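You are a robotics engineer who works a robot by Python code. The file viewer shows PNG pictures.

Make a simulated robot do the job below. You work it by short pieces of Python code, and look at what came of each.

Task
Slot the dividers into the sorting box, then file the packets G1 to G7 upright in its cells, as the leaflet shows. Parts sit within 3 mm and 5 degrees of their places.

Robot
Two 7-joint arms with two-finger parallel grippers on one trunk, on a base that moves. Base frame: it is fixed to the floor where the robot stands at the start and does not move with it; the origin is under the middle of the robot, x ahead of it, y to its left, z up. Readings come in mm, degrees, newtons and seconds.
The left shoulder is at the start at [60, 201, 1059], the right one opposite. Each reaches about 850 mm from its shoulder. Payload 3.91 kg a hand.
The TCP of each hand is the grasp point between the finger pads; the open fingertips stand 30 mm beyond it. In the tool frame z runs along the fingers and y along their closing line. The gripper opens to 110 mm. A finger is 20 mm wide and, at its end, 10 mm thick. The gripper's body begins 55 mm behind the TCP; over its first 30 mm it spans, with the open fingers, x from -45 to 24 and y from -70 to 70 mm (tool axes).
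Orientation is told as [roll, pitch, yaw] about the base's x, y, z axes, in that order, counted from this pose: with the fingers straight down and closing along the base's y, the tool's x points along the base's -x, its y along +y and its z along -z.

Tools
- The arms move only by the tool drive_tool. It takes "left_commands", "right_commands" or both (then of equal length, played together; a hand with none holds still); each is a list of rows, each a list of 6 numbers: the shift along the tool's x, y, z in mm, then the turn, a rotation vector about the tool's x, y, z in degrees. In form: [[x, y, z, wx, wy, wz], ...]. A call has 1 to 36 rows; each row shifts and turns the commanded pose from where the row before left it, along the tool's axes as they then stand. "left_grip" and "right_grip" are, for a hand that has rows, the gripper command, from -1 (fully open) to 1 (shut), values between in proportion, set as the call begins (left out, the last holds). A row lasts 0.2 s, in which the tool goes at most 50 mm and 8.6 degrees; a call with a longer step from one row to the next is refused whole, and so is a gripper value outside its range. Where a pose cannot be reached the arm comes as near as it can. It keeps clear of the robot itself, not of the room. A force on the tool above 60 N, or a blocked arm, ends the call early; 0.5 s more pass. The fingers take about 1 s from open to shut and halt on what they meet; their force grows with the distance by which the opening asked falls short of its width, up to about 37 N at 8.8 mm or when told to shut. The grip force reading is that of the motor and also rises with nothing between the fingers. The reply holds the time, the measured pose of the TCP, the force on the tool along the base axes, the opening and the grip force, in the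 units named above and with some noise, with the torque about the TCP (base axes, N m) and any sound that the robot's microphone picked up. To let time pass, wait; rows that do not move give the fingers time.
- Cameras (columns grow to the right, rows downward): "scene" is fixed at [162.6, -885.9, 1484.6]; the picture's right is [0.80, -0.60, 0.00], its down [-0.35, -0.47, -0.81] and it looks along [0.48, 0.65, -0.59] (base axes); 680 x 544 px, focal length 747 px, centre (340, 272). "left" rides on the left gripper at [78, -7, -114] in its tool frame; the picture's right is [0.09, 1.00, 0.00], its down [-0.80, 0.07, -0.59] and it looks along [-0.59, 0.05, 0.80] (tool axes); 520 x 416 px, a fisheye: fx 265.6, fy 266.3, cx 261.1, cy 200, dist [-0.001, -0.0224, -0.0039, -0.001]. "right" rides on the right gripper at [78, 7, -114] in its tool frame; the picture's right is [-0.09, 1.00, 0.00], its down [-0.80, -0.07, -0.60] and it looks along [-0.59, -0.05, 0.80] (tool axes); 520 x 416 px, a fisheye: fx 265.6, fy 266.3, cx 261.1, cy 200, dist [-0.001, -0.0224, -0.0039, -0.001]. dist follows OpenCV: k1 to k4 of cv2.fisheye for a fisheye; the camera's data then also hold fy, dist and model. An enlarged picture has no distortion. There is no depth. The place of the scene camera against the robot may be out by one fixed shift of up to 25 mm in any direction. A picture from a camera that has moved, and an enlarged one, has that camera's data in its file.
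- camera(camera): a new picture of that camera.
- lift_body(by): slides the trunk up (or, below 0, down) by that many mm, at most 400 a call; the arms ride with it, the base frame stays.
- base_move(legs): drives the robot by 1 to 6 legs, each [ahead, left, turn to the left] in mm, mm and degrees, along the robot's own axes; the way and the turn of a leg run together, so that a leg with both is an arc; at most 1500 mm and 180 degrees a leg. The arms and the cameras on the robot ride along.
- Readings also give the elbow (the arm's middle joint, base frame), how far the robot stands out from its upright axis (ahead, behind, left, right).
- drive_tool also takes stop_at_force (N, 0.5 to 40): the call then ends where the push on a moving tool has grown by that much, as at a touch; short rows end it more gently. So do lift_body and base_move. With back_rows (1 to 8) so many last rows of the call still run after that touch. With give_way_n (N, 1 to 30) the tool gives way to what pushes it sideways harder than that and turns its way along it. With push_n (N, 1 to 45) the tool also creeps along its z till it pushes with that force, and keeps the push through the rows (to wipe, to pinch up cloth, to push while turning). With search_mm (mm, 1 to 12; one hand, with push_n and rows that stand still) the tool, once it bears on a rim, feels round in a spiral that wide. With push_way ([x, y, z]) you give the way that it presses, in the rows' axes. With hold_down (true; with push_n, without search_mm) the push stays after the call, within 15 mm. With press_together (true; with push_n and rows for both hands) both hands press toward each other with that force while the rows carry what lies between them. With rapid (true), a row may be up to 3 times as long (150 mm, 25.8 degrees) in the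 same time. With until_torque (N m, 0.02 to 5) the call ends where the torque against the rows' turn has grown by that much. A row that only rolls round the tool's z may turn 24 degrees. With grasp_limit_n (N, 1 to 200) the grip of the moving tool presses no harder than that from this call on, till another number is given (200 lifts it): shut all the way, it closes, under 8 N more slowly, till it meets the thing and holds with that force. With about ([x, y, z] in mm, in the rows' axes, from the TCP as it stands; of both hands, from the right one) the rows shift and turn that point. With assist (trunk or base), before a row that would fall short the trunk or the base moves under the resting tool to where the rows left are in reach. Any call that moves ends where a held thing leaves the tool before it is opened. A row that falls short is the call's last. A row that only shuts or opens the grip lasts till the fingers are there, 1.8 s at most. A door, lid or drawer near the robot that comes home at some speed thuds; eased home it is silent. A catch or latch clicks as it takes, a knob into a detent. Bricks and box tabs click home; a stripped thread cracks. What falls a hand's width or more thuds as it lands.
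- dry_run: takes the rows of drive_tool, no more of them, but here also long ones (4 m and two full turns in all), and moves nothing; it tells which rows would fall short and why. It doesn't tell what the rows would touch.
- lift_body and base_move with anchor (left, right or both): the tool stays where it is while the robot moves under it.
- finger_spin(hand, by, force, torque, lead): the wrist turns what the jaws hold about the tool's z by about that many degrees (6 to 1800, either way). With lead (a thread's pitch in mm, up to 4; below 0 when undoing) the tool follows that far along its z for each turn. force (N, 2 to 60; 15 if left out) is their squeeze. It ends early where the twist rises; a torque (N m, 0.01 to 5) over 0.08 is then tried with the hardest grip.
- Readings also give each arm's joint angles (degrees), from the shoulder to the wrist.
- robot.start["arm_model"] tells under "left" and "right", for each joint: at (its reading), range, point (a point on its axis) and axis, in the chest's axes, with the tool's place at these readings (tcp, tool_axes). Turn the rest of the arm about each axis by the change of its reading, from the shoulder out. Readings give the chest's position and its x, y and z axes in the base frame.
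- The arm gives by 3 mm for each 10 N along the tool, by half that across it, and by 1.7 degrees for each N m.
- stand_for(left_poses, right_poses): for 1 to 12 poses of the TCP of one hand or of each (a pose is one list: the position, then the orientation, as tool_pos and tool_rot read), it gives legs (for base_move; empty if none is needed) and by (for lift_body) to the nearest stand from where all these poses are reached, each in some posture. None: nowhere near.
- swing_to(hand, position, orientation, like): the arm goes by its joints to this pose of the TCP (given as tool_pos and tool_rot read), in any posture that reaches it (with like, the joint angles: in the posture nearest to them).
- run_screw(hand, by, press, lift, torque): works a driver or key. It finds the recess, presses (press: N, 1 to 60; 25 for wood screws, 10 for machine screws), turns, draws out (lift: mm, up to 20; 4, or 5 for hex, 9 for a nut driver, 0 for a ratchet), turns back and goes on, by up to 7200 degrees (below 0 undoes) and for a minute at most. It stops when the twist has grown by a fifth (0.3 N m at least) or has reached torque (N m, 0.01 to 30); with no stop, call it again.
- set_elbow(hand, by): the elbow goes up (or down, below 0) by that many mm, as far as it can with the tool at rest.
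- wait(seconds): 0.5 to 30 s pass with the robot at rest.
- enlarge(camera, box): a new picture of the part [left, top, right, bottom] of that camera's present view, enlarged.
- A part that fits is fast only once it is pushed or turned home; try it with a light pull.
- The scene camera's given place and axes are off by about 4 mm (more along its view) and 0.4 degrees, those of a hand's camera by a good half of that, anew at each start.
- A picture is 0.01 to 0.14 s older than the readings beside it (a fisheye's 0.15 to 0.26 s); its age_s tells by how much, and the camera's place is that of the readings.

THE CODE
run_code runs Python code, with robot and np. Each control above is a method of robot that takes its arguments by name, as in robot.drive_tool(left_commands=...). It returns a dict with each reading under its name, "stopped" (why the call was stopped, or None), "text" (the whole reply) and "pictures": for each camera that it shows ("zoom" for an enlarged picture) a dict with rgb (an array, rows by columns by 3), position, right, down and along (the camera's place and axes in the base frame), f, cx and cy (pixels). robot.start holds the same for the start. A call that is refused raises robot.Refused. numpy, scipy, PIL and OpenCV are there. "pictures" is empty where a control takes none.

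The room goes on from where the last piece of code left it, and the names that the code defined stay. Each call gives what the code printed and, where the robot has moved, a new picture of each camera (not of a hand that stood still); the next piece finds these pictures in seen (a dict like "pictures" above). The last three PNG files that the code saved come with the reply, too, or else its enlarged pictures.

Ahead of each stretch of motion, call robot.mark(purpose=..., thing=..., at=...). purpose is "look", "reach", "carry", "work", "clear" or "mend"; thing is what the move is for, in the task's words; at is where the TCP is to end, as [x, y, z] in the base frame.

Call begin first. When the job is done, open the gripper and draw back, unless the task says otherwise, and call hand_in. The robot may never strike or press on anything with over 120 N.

Request:
begin()

```text
The code runs in /workdir/runs/start0.
time: 0.0
left_tool_pos: [446.3, -10.6, 1119.9]
left_tool_rot: [0.0, -0.1, 0.0]
left_force: [0.8, -0.2, -0.3]
left_torque: [0.01, 0.01, -0.03]
left_opening: 110.2
left_grip_force: 0.1
left_joint angles: [-38.5, 33.5, -2.4, 75.8, -14.8, 83.1, 39.7]
left_elbow: [206.0, 188.9, 1361.9]
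right_tool_pos: [221.4, -552.8, 1080.5]
right_tool_rot: [0.1, 0.0, 0.0]
right_force: [0.2, -0.1, -0.4]
right_torque: [0.03, -0.03, 0.03]
right_opening: 110.0
right_grip_force: 0.0
right_joint angles: [38.4, -2.7, -18.3, 93.2, -12.2, 72.8, -54.8]
right_elbow: [45.1, -306.8, 1377.7]
trunk travel left (down, up): [-503.0, 87.0]
robot x, y, heading: [-2.7, -1.7, 0.1]
stands out: [498.0, 287.0, 297.0, 623.0]
chest position: [1.7, -1.3, 1058.8]
chest axes: [[1.0, 0.0, -0.0012], [0.0, 1.0, 0.0011], [0.0012, -0.0011, 1.0]]
at 0 s; pictures: scene, right, left
```

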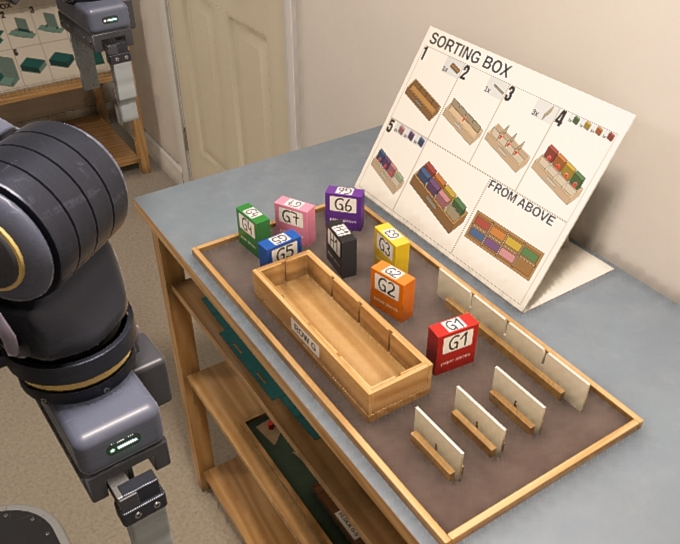

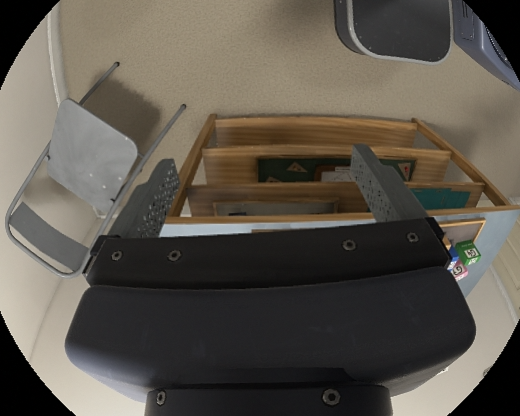

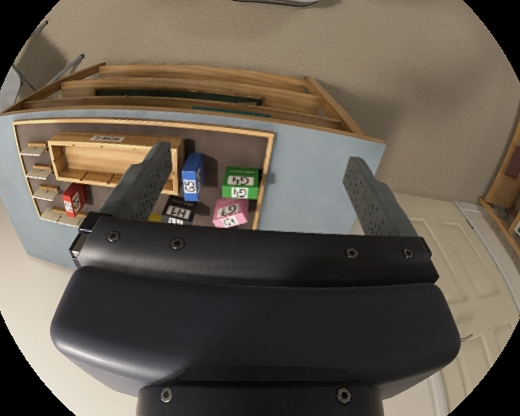

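```python
from PIL import Image
print(robot.start.keys())
print({k:{kk:vv for kk,vv in v.items() if kk!='rgb'} for k,v in robot.start['pictures'].items()})
Z={}
def zoom(name,box,cam='scene'):
    r=robot.enlarge(camera=cam,box=box)
    p=r['pictures']['zoom']
    Z[name]=p
    Image.fromarray(p['rgb']).save(name+'.png')
    print(name,p['rgb'].shape,{k:v for k,v in p.items() if k!='rgb'})
    return p
zoom('leaf',[350,15,650,320])
zoom('leaf2',[445,175,575,305])
zoom('leaf3',[360,110,490,240])
print(robot.start['arm_model'])
```

```text
dict_keys(['stopped', 'text', 'time', 'left_tool_pos', 'left_tool_rot', 'left_force', 'left_torque', 'left_opening', 'left_grip_force', 'left_joint angles', 'left_elbow', 'right_tool_pos', 'right_tool_rot', 'right_force', 'right_torque', 'right_opening', 'right_grip_force', 'right_joint angles', 'right_elbow', 'trunk travel left (down, up)', 'robot x, y, heading', 'stands out', 'chest position', 'chest axes', 'pictures', 'arm_model'])
{'scene': {'position': array([ 162.6, -885.9, 1484.6]), 'right': array([ 0.801 , -0.5986,  0.    ]), 'down': array([-0.3545, -0.4744, -0.8058]), 'along': array([ 0.4824,  0.6455, -0.5922]), 'f': 747.3, 'cx': 340.0, 'cy': 272.0, 'age_s': 0.096}, 'right': {'position': array([ 142.4, -547.4, 1194.2]), 'right': array([0.0884, 0.9961, 0.0013]), 'down': array([ 0.8015, -0.0719,  0.5936]), 'along': array([ 0.5913, -0.0514, -0.8048]), 'f': 265.6, 'cx': 261.1, 'cy': 200.0, 'fy': 266.3, 'dist': array([-0.001 , -0.0224, -0.0039, -0.001 ]), 'model': 'fisheye', 'age_s': 0.242}, 'left': {'position': array([ 368.7,  -17.1, 1234.5]), 'right': array([-0.0887,  0.996 ,  0.0025]), 'down': array([0.8019, 0.0699, 0.5933]), 'along': array([ 0.5908,  0.0546, -0.805 ]), 'f': 265.6, 'cx': 261.1, 'cy': 200.0, 'fy': 266.3, 'dist': array([-0.001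 , -0.0224, -0.0039, -0.001 ]), 'model': 'fisheye', 'age_s': 0.229}}
leaf (544, 680, 3) {'position': array([ 162.6, -885.9, 1484.6]), 'right': array([ 0.801 , -0.5986,  0.    ]), 'down': array([-0.3545, -0.4744, -0.8058]), 'along': array([ 0.4824,  0.6455, -0.5922]), 'f': 1332.9, 'cx': 73.6, 'cy': 458.4, 'age_s': 0.096}
leaf2 (544, 680, 3) {'position': array([ 162.6, -885.9, 1484.6]), 'right': array([ 0.801 , -0.5986,  0.    ]), 'down': array([-0.3545, -0.4744, -0.8058]), 'along': array([ 0.4824,  0.6455, -0.5922]), 'f': 3127.2, 'cx': -371.4, 'cy': 405.9, 'age_s': 0.096}
leaf3 (544, 680, 3) {'position': array([ 162.6, -885.9, 1484.6]), 'right': array([ 0.801 , -0.5986,  0.    ]), 'down': array([-0.3545, -0.4744, -0.8058]), 'along': array([ 0.4824,  0.6455, -0.5922]), 'f': 3127.2, 'cx': -15.7, 'cy': 677.9, 'age_s': 0.096}
{'left': {'at': [-38.49, 33.5, -2.39, 75.8, -14.82, 83.1, 39.75], 'range': [[-129.0, 129.0], [-84.0, 118.0], [-147.0, 147.0], [2.0, 152.0], [-164.0, 164.0], [-115.0, 115.0], [-172.0, 172.0]], 'point': [[58.9, 147.2, -151.1], [58.7, 202.6, 0.1], [102.4, 199.0, 91.5], [204.4, 190.5, 304.8], [280.6, 127.1, 293.0], [442.6, -7.6, 268.0], [442.7, -7.7, 198.0]], 'axis': [[-0.0012, 0.344, 0.939], [0.6227, 0.735, -0.2685], [-0.431, 0.0358, -0.9017], [0.5949, 0.7626, -0.2541], [-0.7635, 0.635, 0.1181], [0.6394, 0.7688, -0.0001], [-0.0016, 0.0014, 1.0]], 'slides': [False, False, False, False, False, False, False], 'tcp': [442.9, -7.9, 63.0], 'tool_axes': [[-1.0, 0.0, -0.0016], [0.0, 1.0, -0.0014], [0.0016, -0.0014, -1.0]]}, 'right': {'at': [38.37, -2.72, -18.28, 93.17, -12.24, 72.77, -54.84], 'range': [[-129.0, 129.0], [-84.0, 118.0], [-147.0, 147.0], [2.0, 152.0], [-164.0, 164.0], [-115.0, 115.0], [-172.0, 172.0]], 'point': [[58.9, -145.2, -150.7], [58.7, -200.2,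 0.5], [54.8, -232.0, 96.7], [45.7, -306.3, 321.2], [100.7, -384.3, 291.8], [217.5, -550.0, 229.3], [217.6, -550.1, 159.3]], 'axis': [[0.0012, 0.3418, -0.9398], [0.6204, 0.7368, 0.2688], [-0.0384, -0.3138, 0.9487], [0.8348, 0.5118, 0.203], [0.5505, -0.7812, -0.2945], [0.8175, 0.5759, 0.0004], [0.0014, -0.0012, -1.0]], 'slides': [False, False, False, False, False, False, False], 'tcp': [217.8, -550.3, 24.3], 'tool_axes': [[-1.0, -0.0001, -0.0014], [-0.0001, 1.0, -0.0012], [0.0014, -0.0012, -1.0]]}}
at 0 s; pictures: leaf.png, leaf2.png, leaf3.png
```

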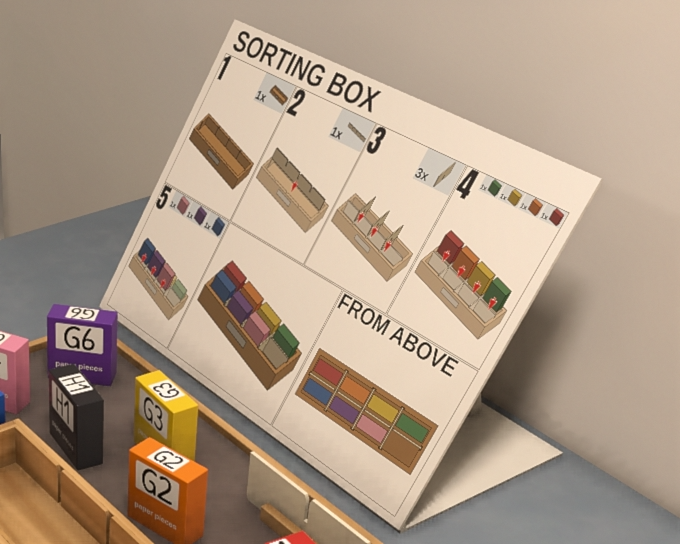

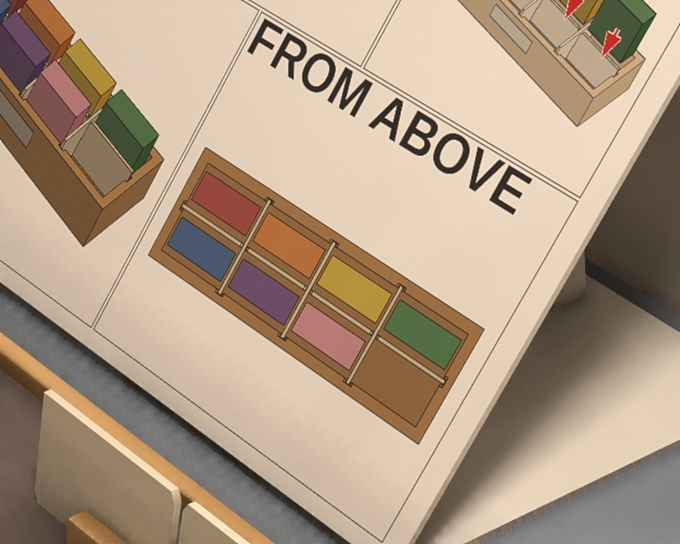

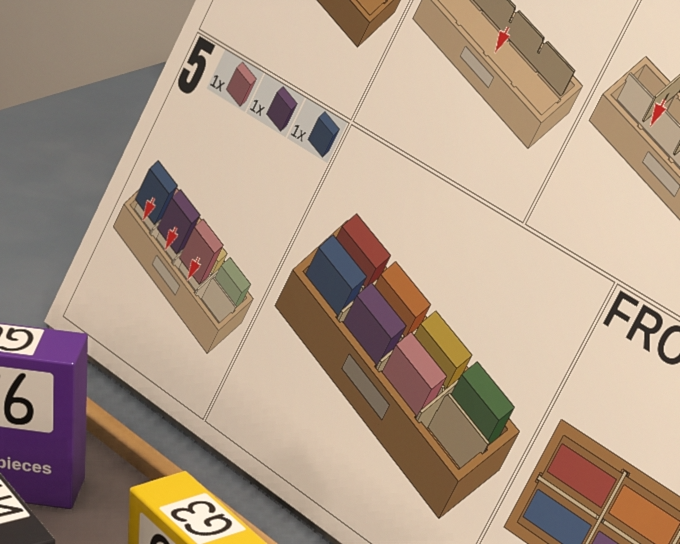

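```python
zoom('box',[235,235,465,425])
zoom('div',[400,350,565,490])
zoom('long',[420,255,610,420])
```

```text
box (544, 680, 3) {'position': array([ 162.6, -885.9, 1484.6]), 'right': array([ 0.801 , -0.5986,  0.    ]), 'down': array([-0.3545, -0.4744, -0.8058]), 'along': array([ 0.4824,  0.6455, -0.5922]), 'f': 2139.7, 'cx': 311.4, 'cy': 105.9, 'age_s': 0.096}
div (544, 680, 3) {'position': array([ 162.6, -885.9, 1484.6]), 'right': array([ 0.801 , -0.5986,  0.    ]), 'down': array([-0.3545, -0.4744, -0.8058]), 'along': array([ 0.4824,  0.6455, -0.5922]), 'f': 2903.8, 'cx': -213.7, 'cy': -303.1, 'age_s': 0.096}
long (544, 680, 3) {'position': array([ 162.6, -885.9, 1484.6]), 'right': array([ 0.801 , -0.5986,  0.    ]), 'down': array([-0.3545, -0.4744, -0.8058]), 'along': array([ 0.4824,  0.6455, -0.5922]), 'f': 2463.9, 'cx': -237.0, 'cy': 56.0, 'age_s': 0.096}
at 0 s; pictures: box.png, div.png, long.png
```

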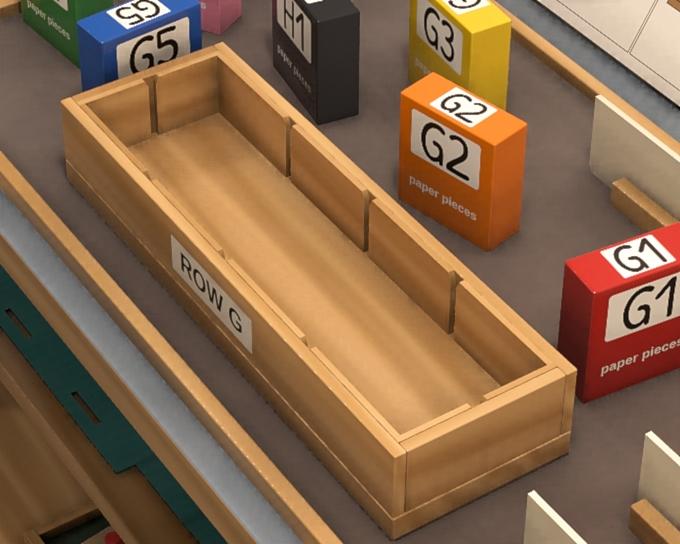

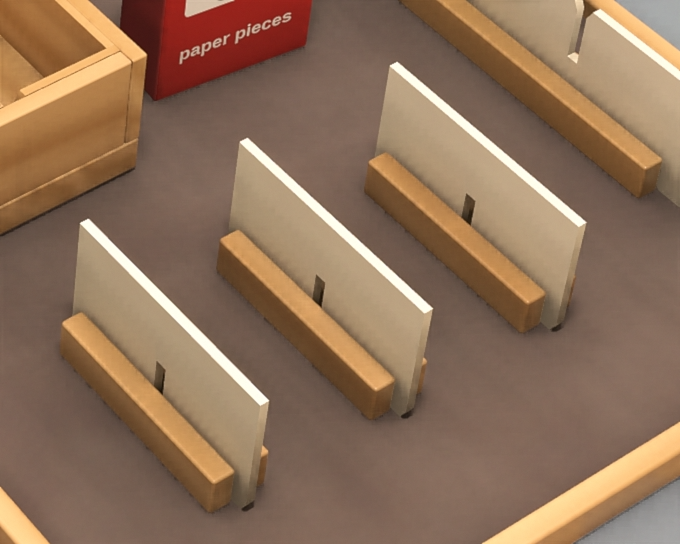

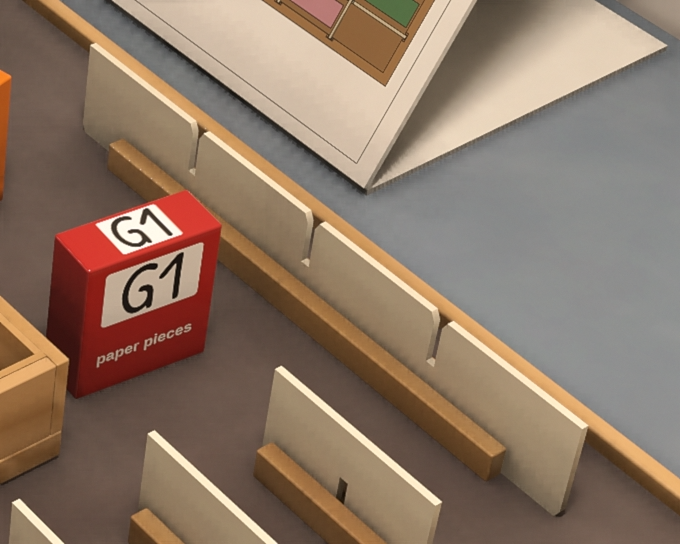

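```python
zoom('pk',[225,175,425,335])
zoom('leaf4',[420,60,550,180])
zoom('lbox',[10,100,160,240],'left')
```

```text
pk (544, 680, 3) {'position': array([ 162.6, -885.9, 1484.6]), 'right': array([ 0.801 , -0.5986,  0.    ]), 'down': array([-0.3545, -0.4744, -0.8058]), 'along': array([ 0.4824,  0.6455, -0.5922]), 'f': 2540.9, 'cx': 391.0, 'cy': 329.8, 'age_s': 0.096}
leaf4 (544, 680, 3) {'position': array([ 162.6, -885.9, 1484.6]), 'right': array([ 0.801 , -0.5986,  0.    ]), 'down': array([-0.3545, -0.4744, -0.8058]), 'along': array([ 0.4824,  0.6455, -0.5922]), 'f': 3387.8, 'cx': -317.3, 'cy': 961.1, 'age_s': 0.096}
lbox (520, 520, 3) {'position': array([ 368.7,  -17.1, 1234.5]), 'right': array([-0.0887,  0.996 ,  0.0025]), 'down': array([0.8019, 0.0699, 0.5933]), 'along': array([ 0.5908,  0.0546, -0.805 ]), 'f': 420.4, 'cx': 688.8, 'cy': 347.1, 'age_s': 0.229}
at 0 s; pictures: pk.png, leaf4.png, lbox.png
```

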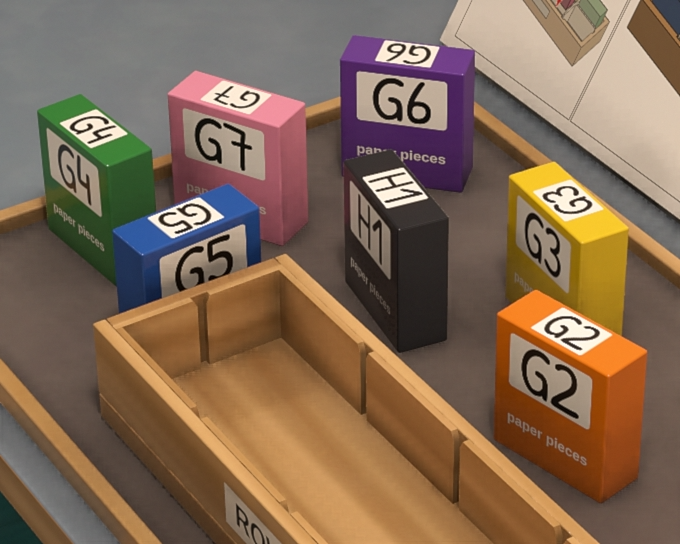

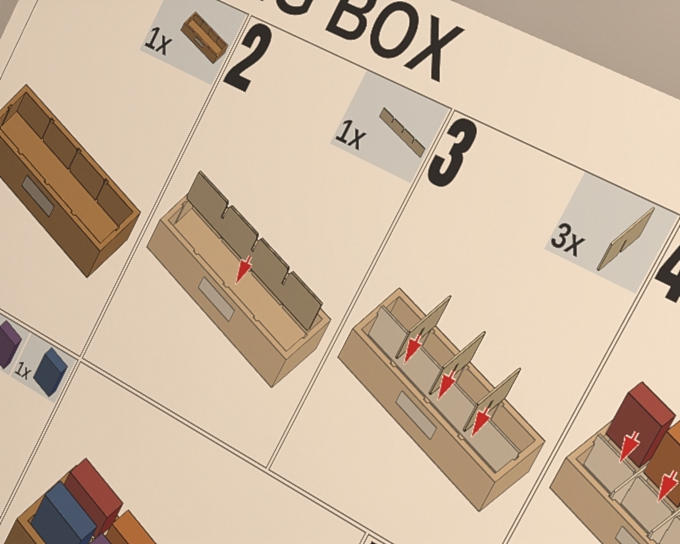

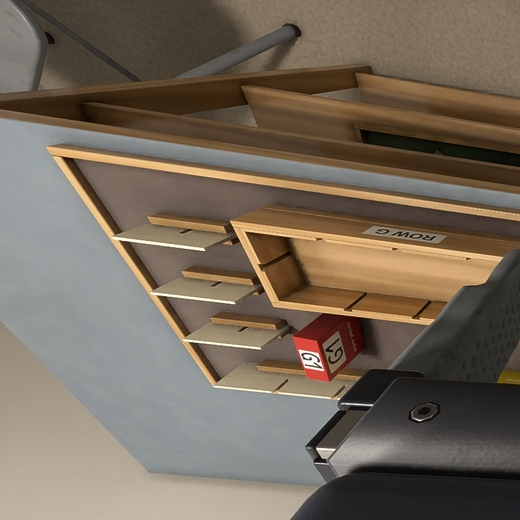

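```python
zoom('l2',[140,115,280,235],'left')
zoom('l3',[30,120,110,200],'left')
zoom('r1',[420,200,500,290],'right')
```

```text
l2 (520, 520, 3) {'position': array([ 368.7,  -17.1, 1234.5]), 'right': array([-0.0887,  0.996 ,  0.0025]), 'down': array([0.8019, 0.0699, 0.5933]), 'along': array([ 0.5908,  0.0546, -0.805 ]), 'f': 888.6, 'cx': 454.2, 'cy': 355.5, 'age_s': 0.229}
l3 (520, 520, 3) {'position': array([ 368.7,  -17.1, 1234.5]), 'right': array([-0.0887,  0.996 ,  0.0025]), 'down': array([0.8019, 0.0699, 0.5933]), 'along': array([ 0.5908,  0.0546, -0.805 ]), 'f': 793.9, 'cx': 1029.4, 'cy': 437.5, 'age_s': 0.229}
r1 (520, 520, 3) {'position': array([ 142.4, -547.4, 1194.2]), 'right': array([0.0884, 0.9961, 0.0013]), 'down': array([ 0.8015, -0.0719,  0.5936]), 'along': array([ 0.5913, -0.0514, -0.8048]), 'f': 709.5, 'cx': -486.1, 'cy': 70.9, 'age_s': 0.242}
at 0 s; pictures: l2.png, l3.png, r1.png
```

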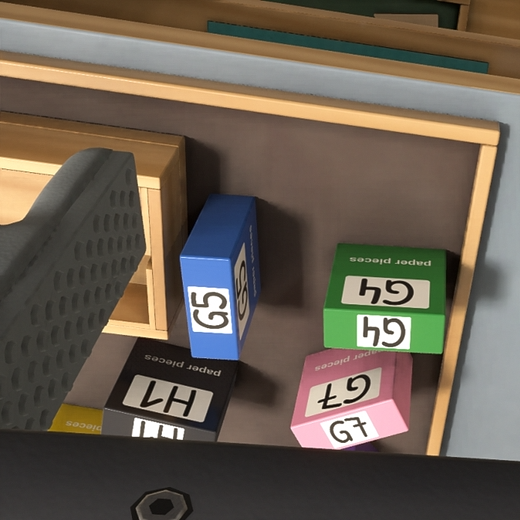

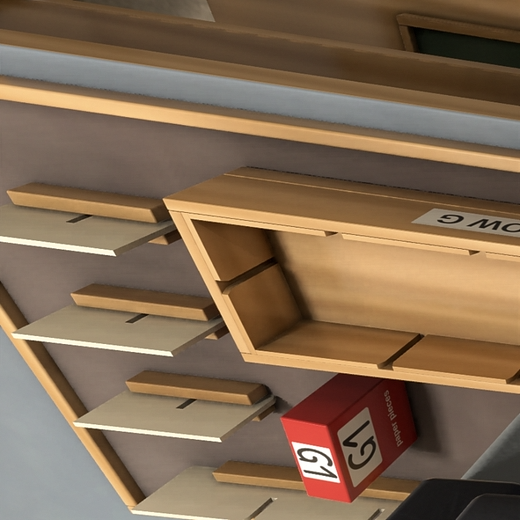

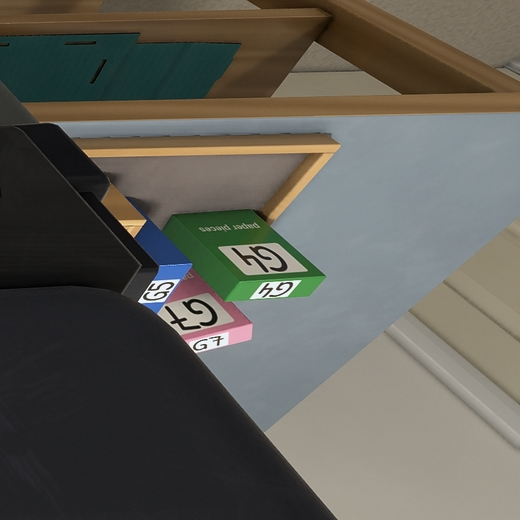

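```python
import cv2
from scipy.optimize import least_squares
from scipy.spatial.transform import Rotation as Rot
def ray(p,u,v):
    if p.get('model')=='fisheye':
        K=np.array([[p['f'],0,p['cx']],[0,p['fy'],p['cy']],[0,0,1]])
        x,y=cv2.fisheye.undistortPoints(np.array([[[u,v]]],float),K,np.array(p['dist']))[0,0]
    else:
        x=(u-p['cx'])/p['f'];y=(v-p['cy'])/p['f']
    d=x*np.array(p['right'])+y*np.array(p['down'])+np.array(p['along'])
    return np.array(p['position'],float),d/np.linalg.norm(d)
def proj(p,P):
    P=np.atleast_2d(np.array(P,float))-p['position']
    c=np.stack([P@p['right'],P@p['down'],P@p['along']],1)
    if p.get('model')=='fisheye':
        K=np.array([[p['f'],0,p['cx']],[0,p['fy'],p['cy']],[0,0,1]])
        return cv2.fisheye.distortPoints((c[:,:2]/c[:,2:]).reshape(-1,1,2),K,np.array(p['dist'])).reshape(-1,2)
    return c[:,:2]/c[:,2:]*p['f']+[p['cx'],p['cy']]
def tri(rs):
    A=np.zeros((3,3));b=np.zeros(3)
    for o,d in rs:
        M=np.eye(3)-np.outer(d,d);A+=M;b+=M@o
    P=np.linalg.solve(A,b)
    return P,[np.linalg.norm(np.cross(P-o,d)) for o,d in rs]
def onz(p,u,v,z):
    o,d=ray(p,u,v);return o+d*(z-o[2])/d[2]
np.set_printoptions(precision=1,suppress=True,linewidth=160)
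C={'g4a':[('pk',38,107),('l2',445,316),('r1',326,276)],
'g4b':[('pk',80,95),('l2',443,352),('r1',311,295)],
'g4c':[('pk',152,148),('l2',323,346),('r1',226,301)],
'g4d':[('pk',108,162),('l2',323,314),('r1',237,281)],
'bx1':[('box',396,456),('l3',163,199)],
'bx2':[('box',577,369),('l3',244,361)],
'bx3':[('box',222,43),('l2',168,338)],
'bx4':[('box',62,101),('l2',160,177)],
'g5a':[('pk',113,229),('l2',235,258)],
'g5b':[('pk',228,184),('l2',238,358)],
'g5c':[('pk',260,208),('l2',192,356)],
'g5d':[('pk',143,256),('l2',181,257)],
'd1':[('div',85,222),('l3',114,252)],
'd2':[('div',244,141),('l3',171,353)],
'd3':[('div',394,65),('l3',220,439)],
'd2b':[('div',428,310),('l3',14,335)],
'd3b':[('div',582,223),('l3',76,423)],
'g1a':[('long',54,235),('l3',327,425)],
'g1b':[('long',188,191),('l3',351,502)],
'g1c':[('long',221,227),('l3',307,494)],
'g1d':[('long',86,271),('l3',280,418)],
}
for k,v in C.items():
    P,e=tri([ray(Z[n],u,w) for n,u,w in v]);print(k,P,np.array(e))
    if len(v)==3: print('   lr',tri([ray(Z[n],u,w) for n,u,w in v[1:]]))
```

```text
g4a [618.6   1.6 874.3] [11.8  7.5  4.8]
   lr (array([614.6,   0.4, 869.7]), [np.float64(1.6865376007975001), np.float64(1.686537600797406)])
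g4b [641.1   2.5 873.4] [11.   7.3  3.8]
   lr (array([636.1,   1.2, 870.4]), [np.float64(1.618255812882639), np.float64(1.618255812882523)])
g4c [641.6 -58.1 874.7] [11.3  7.3  4.2]
   lr (array([636.7, -59.4, 871.4]), [np.float64(1.444188856503671), np.float64(1.4441888565036682)])
g4d [620.6 -58.  874.4] [11.3  5.9  5.9]
   lr (array([617.7, -59.3, 869. ]), [np.float64(0.4384651412903719), np.float64(0.4384651412905143)])
bx1 [ 545.9 -419.9  861.8] [7.7 7.7]
bx2 [ 637.7 -426.9  861.6] [7.9 7.9]
bx3 [ 655.1 -141.3  861.2] [8.7 8.7]
bx4 [ 562.9 -135.4  862.7] [8.7 8.7]
g5a [ 594.6 -100.4  877.3] [9.1 9.1]
g5b [ 652.9 -101.9  877.5] [9. 9.]
g5c [ 653.9 -125.2  877. ] [8.9 8.9]
g5d [ 594.8 -125.1  877.7] [8.1 8.1]
d1 [ 578.9 -464.7  857.4] [7.7 7.7]
d2 [ 638.8 -469.1  857.2] [7.9 7.9]
d3 [ 699.  -473.3  856.9] [8.1 8.1]
d2b [ 634.3 -548.   856.9] [7.6 7.6]
d3b [ 694.4 -552.1  856.5] [8.1 8.1]
g1a [ 666.9 -385.3  876.6] [8.1 8.1]
g1b [ 726.1 -396.8  875.8] [8.4 8.4]
g1c [ 721.  -419.7  876.2] [8.1 8.1]
g1d [ 662.8 -407.8  877.4] [7.5 7.5]
at 0 s; pictures: none, as the robot has not moved
```

```python
zoom('sl',[50,30,170,140])
zoom('sr',[95,450,205,544])
```

```text
sl (544, 680, 3) {'position': array([ 162.6, -885.9, 1484.6]), 'right': array([ 0.8, -0.6,  0. ]), 'down': array([-0.4, -0.5, -0.8]), 'along': array([ 0.5,  0.6, -0.6]), 'f': 3695.8, 'cx': 1477.5, 'cy': 1196.8, 'age_s': 0.096}
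sr (544, 680, 3) {'position': array([ 162.6, -885.9, 1484.6]), 'right': array([ 0.8, -0.6,  0. ]), 'down': array([-0.4, -0.5, -0.8]), 'along': array([ 0.5,  0.6, -0.6]), 'f': 4324.9, 'cx': 1439.6, 'cy': -1030.1, 'age_s': 0.096}
at 0 s; pictures: sl.png, sr.png
```

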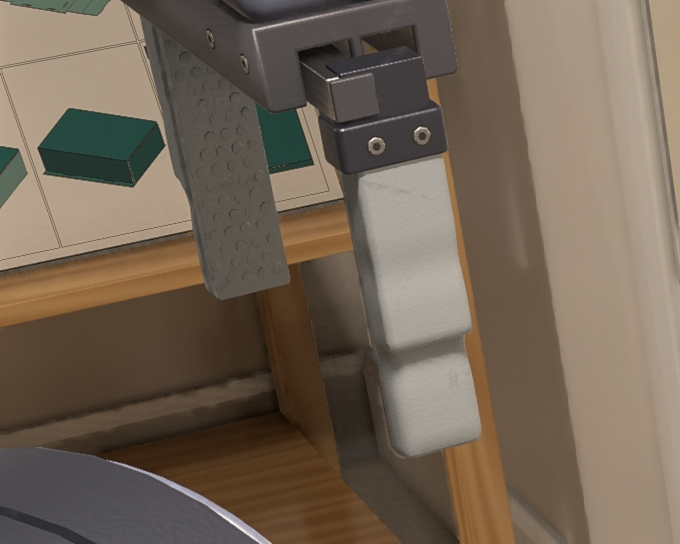

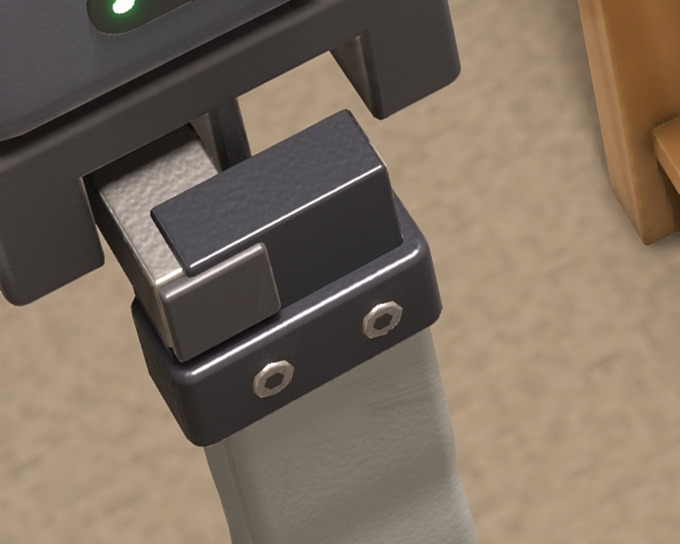

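```python
def adj(p,t,w):
    R=Rot.from_rotvec(np.radians(w)).as_matrix()
    q=dict(p);q['position']=np.array(p['position'])+t
    for k in('right','down','along'):q[k]=R@np.array(p[k])
    return q
camof=lambda n:'l' if n in('l2','l3','lbox') else 'r' if n=='r1' else 's'
L0=np.array([446.3,-10.6,1119.9]);R0=np.array([221.4,-552.8,1080.5])
def res(x,ret=False):
    par={'s':(x[0:3],x[3:6]),'l':(x[6:9],x[9:12]),'r':(x[12:15],x[15:18])}
    A={n:adj(Z[n],*par[camof(n)]) for n in Z}
    r=[];out={}
    for k,v in C.items():
        rs=[ray(A[n],u,w) for n,u,w in v];P,_=tri(rs);out[k]=P
        for o,d in rs:r+=list(np.cross(P-o,d)/0.5)
    def pt(n,u,v,P,s):
        o,d=ray(A[n],u,v);r.extend(np.cross(P-o,d)/s)
    pt('sl',254,290.5,L0+[0,55.1,-30],1.2);pt('sl',440,448,L0+[0,-65,-30],1.5)
    a,b,c,x0=x[18:22]
    pt('sl',376,146,L0+[x0-a,-b,c],1);pt('sl',422,135,L0+[x0+a,-b,c],1)
    pt('sr',273,379,R0+[x0-a,-b,c],1);pt('sr',382,320,R0+[x0+a,-b,c],1)
    r+=[x0/1]
    for grp in(['g4a','g4b','g4c','g4d','g5a','g5b','g5c','g5d','g1a','g1b','g1c','g1d'],['bx1','bx2','bx3','bx4'],['d1','d2','d3','d2b','d3b']):
        z=np.array([out[k][2] for k in grp]);r+=list((z-z.mean())/0.5)
    r+=list(x[0:3]/20)+list(x[3:6]/0.3)+list(x[6:9]/1.5)+list(x[9:12]/0.2)+list(x[12:15]/1.5)+list(x[15:18]/0.2)
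    return (out,A) if ret else np.array(r)
x0=np.zeros(22);x0[18:21]=[6,72,48]
s=least_squares(res,x0);np.set_printoptions(precision=2);print(s.x,s.cost)
print(np.sqrt(np.diag(np.linalg.inv(s.jac.T@s.jac))))
out,A=res(s.x,True);np.set_printoptions(precision=1)
for k in out:print(k,out[k])
XS=s.x.copy()
```

```text
[-5.88 -2.85 -9.76 -0.07  0.12  0.3   0.85 -0.56 -0.38  0.15 -0.17  0.07 -0.21  0.31  0.14  0.    0.07  0.07  5.54 72.82 48.88 -0.13] 33.529862543598156
[1.73 4.42 3.83 0.13 0.17 0.09 1.09 1.44 1.23 0.13 0.14 0.13 1.4  1.41 1.37 0.15 0.16 0.13 0.52 4.07 2.1  0.92]
g4a [614.9   1.6 870.2]
g4b [637.1   2.4 869.6]
g4c [637.8 -58.2 870.9]
g4d [617.  -58.  870.4]
bx1 [ 543.1 -421.9  854.1]
bx2 [ 635.  -427.8  854.3]
bx3 [ 652.2 -141.1  853.4]
bx4 [ 560.3 -135.6  853.4]
g5a [ 591.9 -100.1  868.5]
g5b [ 649.8 -101.5  869.8]
g5c [ 650.8 -124.9  869.5]
g5d [ 592.1 -125.1  869.2]
d1 [ 576.3 -466.4  849.9]
d2 [ 636.2 -470.1  850.1]
d3 [ 696.4 -473.7  850. ]
d2b [ 631.9 -549.1  849.8]
d3b [ 692.  -552.6  849.6]
g1a [ 664.1 -385.7  869.7]
g1b [ 723.2 -396.7  869.2]
g1c [ 718.1 -419.7  869.6]
g1d [ 660.  -408.4  870.5]
at 0 s; pictures: none, as the robot has not moved
```

```python
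def zoom(name,box,cam='scene',save=True):
    p=robot.enlarge(camera=cam,box=box)['pictures']['zoom']
    Z[name]=p
    if save:Image.fromarray(p['rgb']).save(name+'.png')
    return p
SC=(XS[0:3].copy(),XS[3:6].copy())
def S(n):return adj(Z[n],*SC)
zoom('b1',[246,240,360,331]);zoom('b2',[285,280,399,371]);zoom('b3',[330,332,444,423])
```

```text
at 0 s; pictures: b1.png, b2.png, b3.png
```

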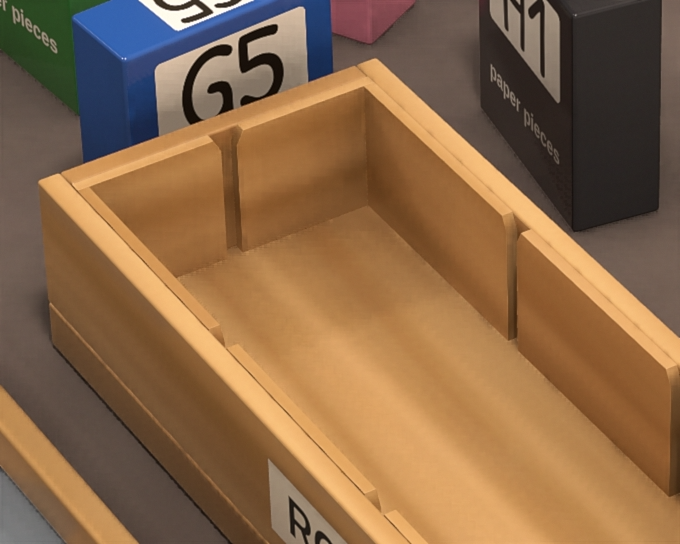

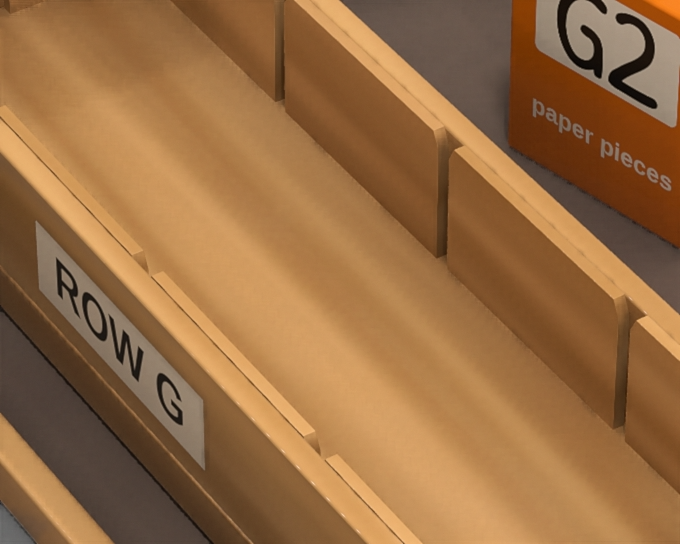

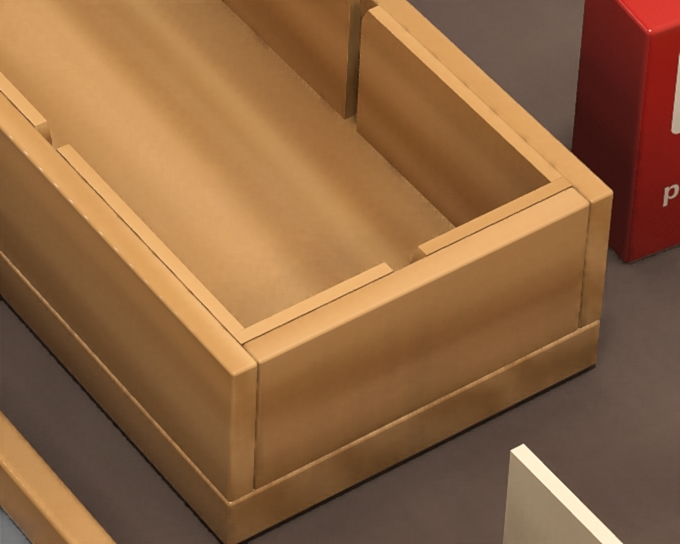

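```python
zt=853.8
c=[onz(S('b1'),38,182,zt),onz(S('b1'),376,58,zt),onz(S('b3'),613,191,zt),onz(S('b3'),234,377,zt)]
c=np.array(c);print(c);BC=c.mean(0);ev=(c[0]+c[1]-c[2]-c[3]);ev/=np.linalg.norm(ev);eu=np.array([ev[1],-ev[0],0]);print(BC,np.degrees(np.arctan2(eu[1],eu[0])))
loc=lambda P:np.array([(P-BC)@eu,(P-BC)@ev,P[2]])
print([loc(p) for p in c])
for n,u,v in [('b1',366,87),('b1',90,187),('b1',209,137),('b1',244,129),('b1',505,213),('b1',523,235),('b1',222,328),('b1',239,345),('b2',434,130),('b2',453,151),('b2',614,299),('b2',637,322),('b2',143,252),('b2',163,272),('b2',315,433),('b2',337,455),('b3',385,263),('b3',418,246),('b3',245,329),('b3',551,182)]:
    print(n,u,v,loc(onz(S(n),u,v,zt)))
def zat(p,u,v,xy):
    o,d=ray(p,u,v);t=((np.array(xy[:2])-o[:2])@d[:2])/(d[:2]@d[:2]);return o+t*d
print('floor in',zat(S('b1'),367,206,onz(S('b1'),366,87,zt)))
print('out',zat(S('b3'),596,364,c[2]),zat(S('b3'),599,322,c[2]),zat(S('b1'),52,343,c[0]),zat(S('b1'),50,304,c[0]))
for n,u,v in [('b1',226,256),('b1',243,250),('b1',508,340),('b1',517,349),('b2',437,257),('b2',447,268),('b2',613,428),('b2',624,440)]:
    print(n,u,v,loc(onz(S(n),u,v,815.8)))
zoom('d1',[400,395,514,486]);zoom('d2',[480,340,594,440]);zoom('d3',[420,258,534,349])
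```

```text
[[ 559.7 -135.8  853.8]
 [ 652.7 -140.9  853.8]
 [ 635.4 -427.5  853.8]
 [ 542.2 -422.5  853.8]]
[ 597.5 -281.7  853.8] -3.474024060259321
[array([-46.5, 143.4, 853.8]), array([ 46.5, 143.8, 853.8]), array([  46.6, -143.2,  853.8]), array([ -46.6, -144. ,  853.8])]
b1 366 87 [ 38.1 134.6 853.8]
b1 90 187 [-37.2 134.9 853.8]
b1 209 137 [ -3.9 137.2 853.8]
b1 244 129 [  4.7 135.5 853.8]
b1 505 213 [ 39.   73.1 853.8]
b1 523 235 [ 37.9  63.7 853.8]
b1 222 328 [-37.7  71.3 853.8]
b1 239 345 [-37.5  63.9 853.8]
b2 434 130 [ 38.1   4.6 853.8]
b2 453 151 [ 37.4  -3.9 853.8]
b2 614 299 [ 38.  -63.7 853.8]
b2 637 322 [ 37.7 -72.3 853.8]
b2 143 252 [-37.9   4.  853.8]
b2 163 272 [-37.7  -4.  853.8]
b2 315 433 [-37.9 -64.2 853.8]
b2 337 455 [-37.7 -72.2 853.8]
b3 385 263 [  -4.  -134.8  853.8]
b3 418 246 [   4.4 -134.5  853.8]
b3 245 329 [ -37.5 -134.6  853.8]
b3 551 182 [  37.8 -134.4  853.8]
floor in [ 643.1 -149.2  817.9]
out [ 635.4 -427.5  804.7] [ 635.2 -427.3  816.9] [ 559.7 -135.7  805.5] [ 560.  -135.9  817.4]
b1 226 256 [ -0.5 138.6 815.8]
b1 243 250 [  4.2 138.5 815.8]
b1 508 340 [ 39.5  73.2 815.8]
b1 517 349 [ 39.5  69.1 815.8]
b2 437 257 [ 39.7   4.9 815.8]
b2 447 268 [ 39.5   0.5 815.8]
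b2 613 428 [ 39.6 -63.4 815.8]
b2 624 440 [ 39.4 -67.8 815.8]
at 0 s; pictures: d1.png, d2.png, d3.png
```

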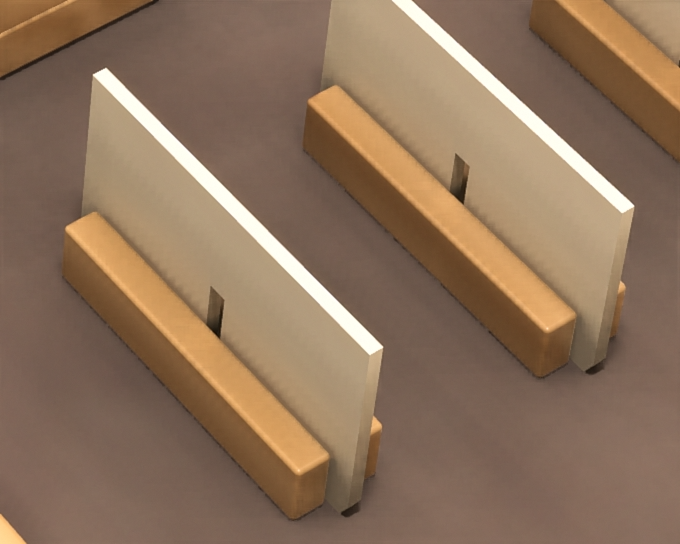

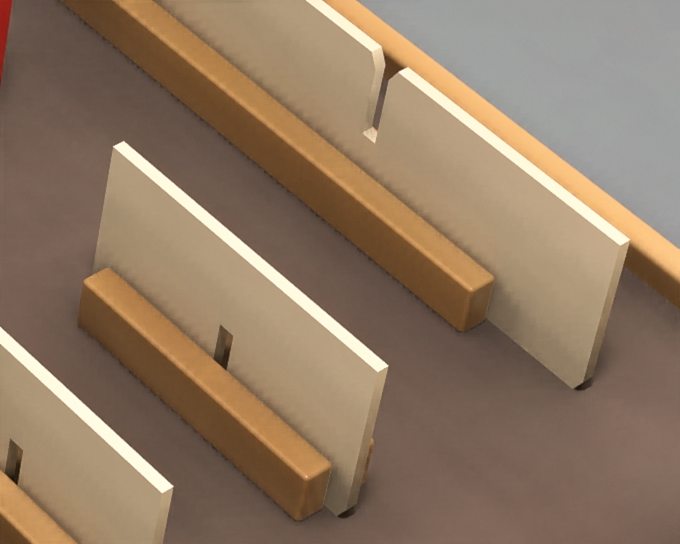

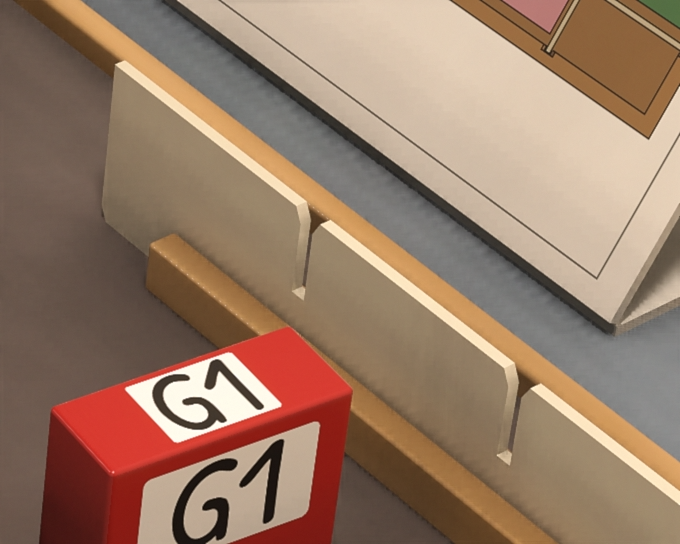

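```python
zd=850
def strip(pts):
    P=np.array([onz(S(n),u,v,zd) for n,u,v in pts]);a=(P[0]+P[1])/2;b=(P[2]+P[3])/2
    d=a-b;print('c',(a+b)/2,'len',np.linalg.norm(d).round(1),'yaw',np.degrees(np.arctan2(-d[0],d[1])).round(2),'th',np.linalg.norm(P[0]-P[1]).round(1),np.linalg.norm(P[2]-P[3]).round(1),loc((a+b)/2));return P
P1=strip([('d1',93,75),('d1',105,69),('d1',370,355),('d1',383,348)])
P2=strip([('div',240,142),('div',248,138),('d1',622,213),('d1',634,207)])
P3=strip([('d2',113,147),('d2',124,142),('d2',377,373),('d2',388,367)])
PL=strip([('d3',115,65),('d3',125,60),('d2',619,247),('d2',629,241)])
print(zat(S('d1'),341,514,P1[2]),zat(S('d1'),584,372,P2[2]),zat(S('d2'),580,391,PL[2]),zat(S('d3'),102,216,PL[0]))
print('notch',zat(S('d1'),211,286,(P1[0]+P1[2])/2+[0,2,0]))
for n,u,v in [('d3',292,205),('d3',320,225),('d3',501,364),('d3',529,388),('d2',367,50),('d2',397,72)]:print(loc(onz(S(n),u,v,zd)))
zoom('p1',[228,185,342,276]);zoom('p2',[305,178,419,269]);zoom('p3',[330,215,470,327])
```

```text
c [ 573.8 -506.1  850. ] len 80.1 yaw -3.41 th 2.9 3.0 [ -10.1 -225.4  850. ]
c [ 634.1 -509.7  850. ] len 80.1 yaw -3.65 th 3.1 2.8 [  50.3 -225.4  850. ]
c [ 694.  -513.4  850. ] len 80.1 yaw -3.62 th 3.1 3.1 [ 110.3 -225.5  850. ]
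c [ 769.9 -422.5  850. ] len 274.8 yaw -3.57 th 3.3 3.2 [ 180.6 -130.1  850. ]
[ 569.3 -545.1  805.5] [ 629.3 -548.4  805.2] [ 759.8 -559.7  805.5] [ 777.1 -285.7  804.5]
notch [ 572.4 -504.   827.4]
[178.7 -56.9 850. ]
[179.2 -66.  850. ]
[ 179.7 -124.5  850. ]
[ 179.2 -133.8  850. ]
[ 178.8 -193.1  850. ]
[ 179.2 -202.1  850. ]
at 0 s; pictures: p1.png, p2.png, p3.png
```

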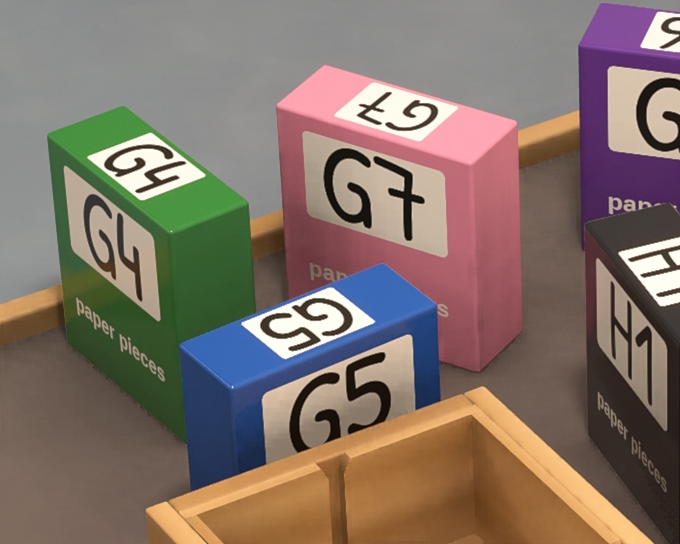

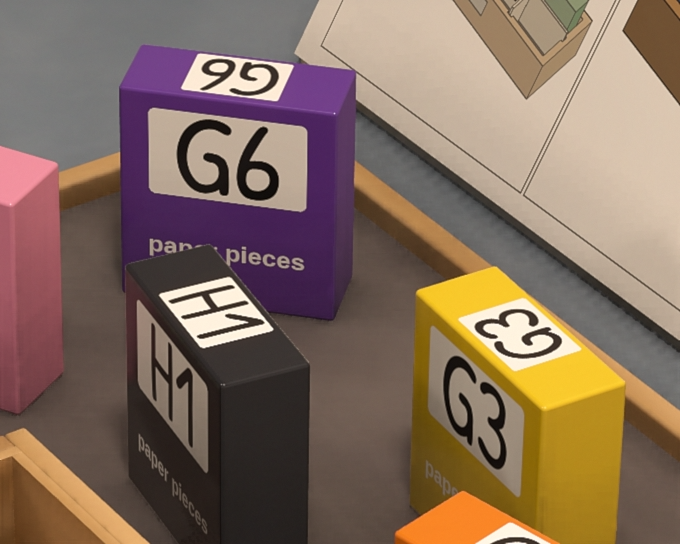

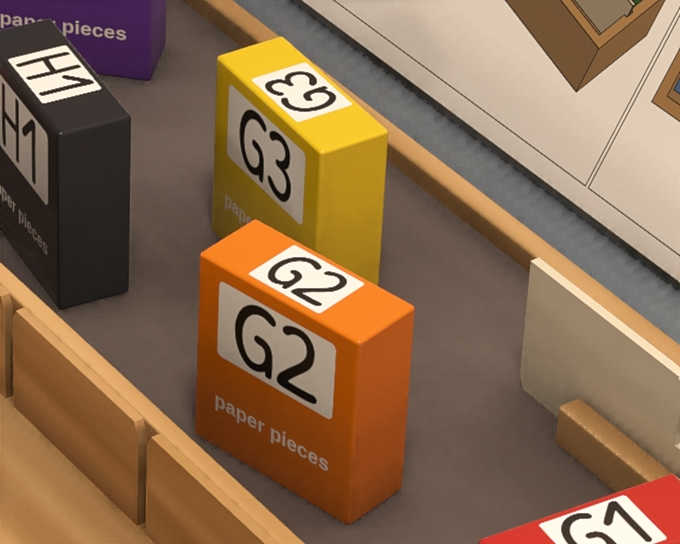

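```python
zp=869.8
PKpix={'G1':('d3',[(51,409),(290,326),(352,390),(112,474)]),
'G2':('p3',[(200,254),(358,341),(414,307),(255,219)]),
'G3':('p2',[(415,291),(544,410),(625,383),(495,266)]),
'G4':('p1',[(47,133),(171,234),(249,204),(123,105)]),
'G5':('p1',[(180,344),(385,263),(437,305),(231,387)]),
'G6':('p2',[(120,87),(338,114),(356,70),(140,44)]),
'G7':('p1',[(276,105),(470,165),(517,122),(325,65)]),
'H1':('p2',[(125,264),(220,384),(310,364),(211,244)])}
PK={}
for k,(n,pp) in PKpix.items():
    P=np.array([onz(S(n),u,v,zp) for u,v in pp]);a=(P[0]-P[1]+P[3]-P[2])/2;b=(P[2]-P[1]+P[3]-P[0])/2
    yaw=(np.degrees(np.arctan2(a[1],a[0])))%180
    PK[k]=(P.mean(0),yaw,P);print(k,P.mean(0),'long dir',yaw.round(1),np.linalg.norm(a).round(1),np.linalg.norm(b).round(1),loc(P.mean(0)))
print(zat(S('p3'),351,523,PK['G2'][2][1]),zat(S('p1'),478,372,PK['G7'][2][1]),zat(S('p2'),335,320,PK['G6'][2][1]))
sc=adj(robot.start['pictures']['scene'],*SC)
print('tray',[onz(sc,u,v,815) for u,v in[(191,248),(643,421),(450,543)]])
lf=S('leaf');a=onz(lf,100,305,800);b=onz(lf,403,530,800);print('leaflet',a,b,onz(lf,562,454,800))
print('table',onz(sc,133,200,800),onz(sc,414,544,800))
img=np.full((800,1200,3),255,np.uint8)
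tp=lambda P:tuple(int(t) for t in((100-P[1])*1.6,(900-P[0])*1.6))
for k,(m,y,P) in PK.items():
    cv2.polylines(img,[np.array([tp(p) for p in P])],True,(200,0,0));cv2.putText(img,k,tp(m),0,0.5,(0,0,0))
for P in(c,P1,P2,P3,PL,[a,b]):cv2.polylines(img,[np.array([tp(p) for p in P])],True,(0,0,0))
Image.fromarray(img).save('plan.png')
```

```text
G1 [ 691.5 -402.7  869.8] long dir 170.2 59.5 23.1 [ 101.2 -115.1  869.8]
G2 [ 700.6 -273.3  869.8] long dir 99.0 59.0 23.1 [102.4  14.6 869.8]
G3 [ 759.7 -200.   869.8] long dir 82.4 59.7 23.4 [156.9  91.4 869.8]
G4 [626.2 -28.2 869.8] long dir 90.6 60.5 23.1 [ 13.3 254.7 869.8]
G5 [ 620.9 -113.3  869.8] long dir 0.1 59.3 23.0 [ 13.2 169.5 869.8]
G6 [779.1 -59.1 869.8] long dir 129.9 59.7 23.6 [167.8 233.2 869.8]
G7 [692.3 -44.1 869.8] long dir 114.0 59.5 23.7 [ 80.2 242.9 869.8]
H1 [ 706.3 -147.3  869.8] long dir 77.4 59.1 23.5 [100.4 140.7 869.8]
[ 694.9 -304.5  804.6] [693.8 -76.5 805.5] [789.4 -89.8 804.7]
tray [array([538.7,  18.7, 815. ]), array([ 797.8, -616.8,  815. ]), array([ 505.3, -600.7,  815. ])]
leaflet [876.   40.5 800. ] [ 852.8 -386.1  800. ] [1039.1 -397.1  800. ]
table [534.7 232.7 800. ] [ 482.9 -573.2  800. ]
at 0 s; pictures: plan.png
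```

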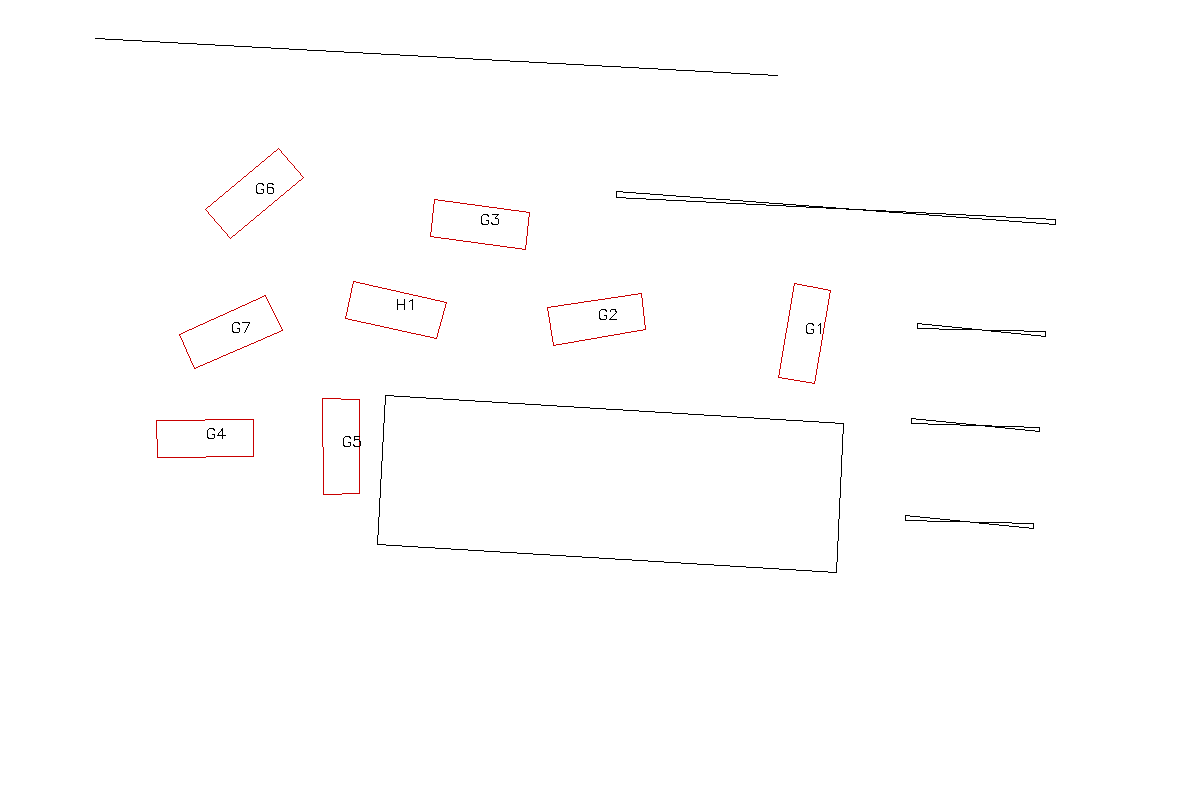

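```python
rp=robot.start['pictures']['right'];lp=robot.start['pictures']['left']
print('base',[onz(rp,u,v,z) for u,v,z in[(360,54,250),(440,61,250),(360,54,100),(440,61,100)]],onz(lp,280,5,250))
print('legs',onz(rp,213,115,0),onz(rp,416,120,0),onz(lp,103,64,0),onz(lp,308,77,0))
print('chair',onz(rp,184,105,0),onz(rp,117,63,0),onz(rp,137,148,450))
Rp=[[770,-422,865,0,0,86.5],[770,-422,950,0,0,86.5],[597,-282,877,0,0,86.5],[574,-506,865,0,0,86.5],[694,-513,865,0,0,86.5],[601,-214,877,0,0,-3.5],[691,-403,885,0,0,-10],[760,-200,960,0,0,82],[623,-181,897,0,0,86.5]]
Lp=[[626,-28,885,0,0,-90],[611,-385,960,0,0,-93.5],[779,-59,960,0,0,-50],[621,-113,885,0,0,0],[576,-314,897,0,0,-93.5]]
print(robot.stand_for(left_poses=Lp,right_poses=Rp))
print(robot.stand_for(right_poses=Rp+[[779,-59,960,0,0,130],[626,-28,885,0,0,90]]))
am=robot.start['arm_model']['right'];pp=np.array(am['point']);print(np.linalg.norm(pp[3]-pp[1]),np.linalg.norm(pp[5]-pp[3]))
```

```text
base [array([ 228.9, -202.1,  250. ]), array([216.7, 162.2, 250. ]), array([ 242.7, -147.2,  100. ]), array([228.5, 275. , 100. ])] [260.2  40.8 250. ]
legs [ 507.  -804.9    0. ] [575.2 230.    0. ] [ 501.8 -798.2    0. ] [557.7 219.4   0. ]
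chair [ 437.3 -935.2    0. ] [  155.4 -1234.1     0. ] [ 441.  -983.7  450. ]
{'stopped': None, 'text': 'legs: [[225.0, -75.0, 0.0]]\nby: 0.0', 'legs': [[225.0, -75.0, 0.0]], 'by': 0.0, 'pictures': {}}
{'stopped': None, 'text': 'legs: [[225.0, 0.0, 0.0], [0.0, 0.0, 15.0]]\nby: 0.0', 'legs': [[225.0, 0.0, 0.0], [0.0, 0.0, 15.0]], 'by': 0.0, 'pictures': {}}
338.0454111506322 312.01048059320055
at 0 s; pictures: scene
```

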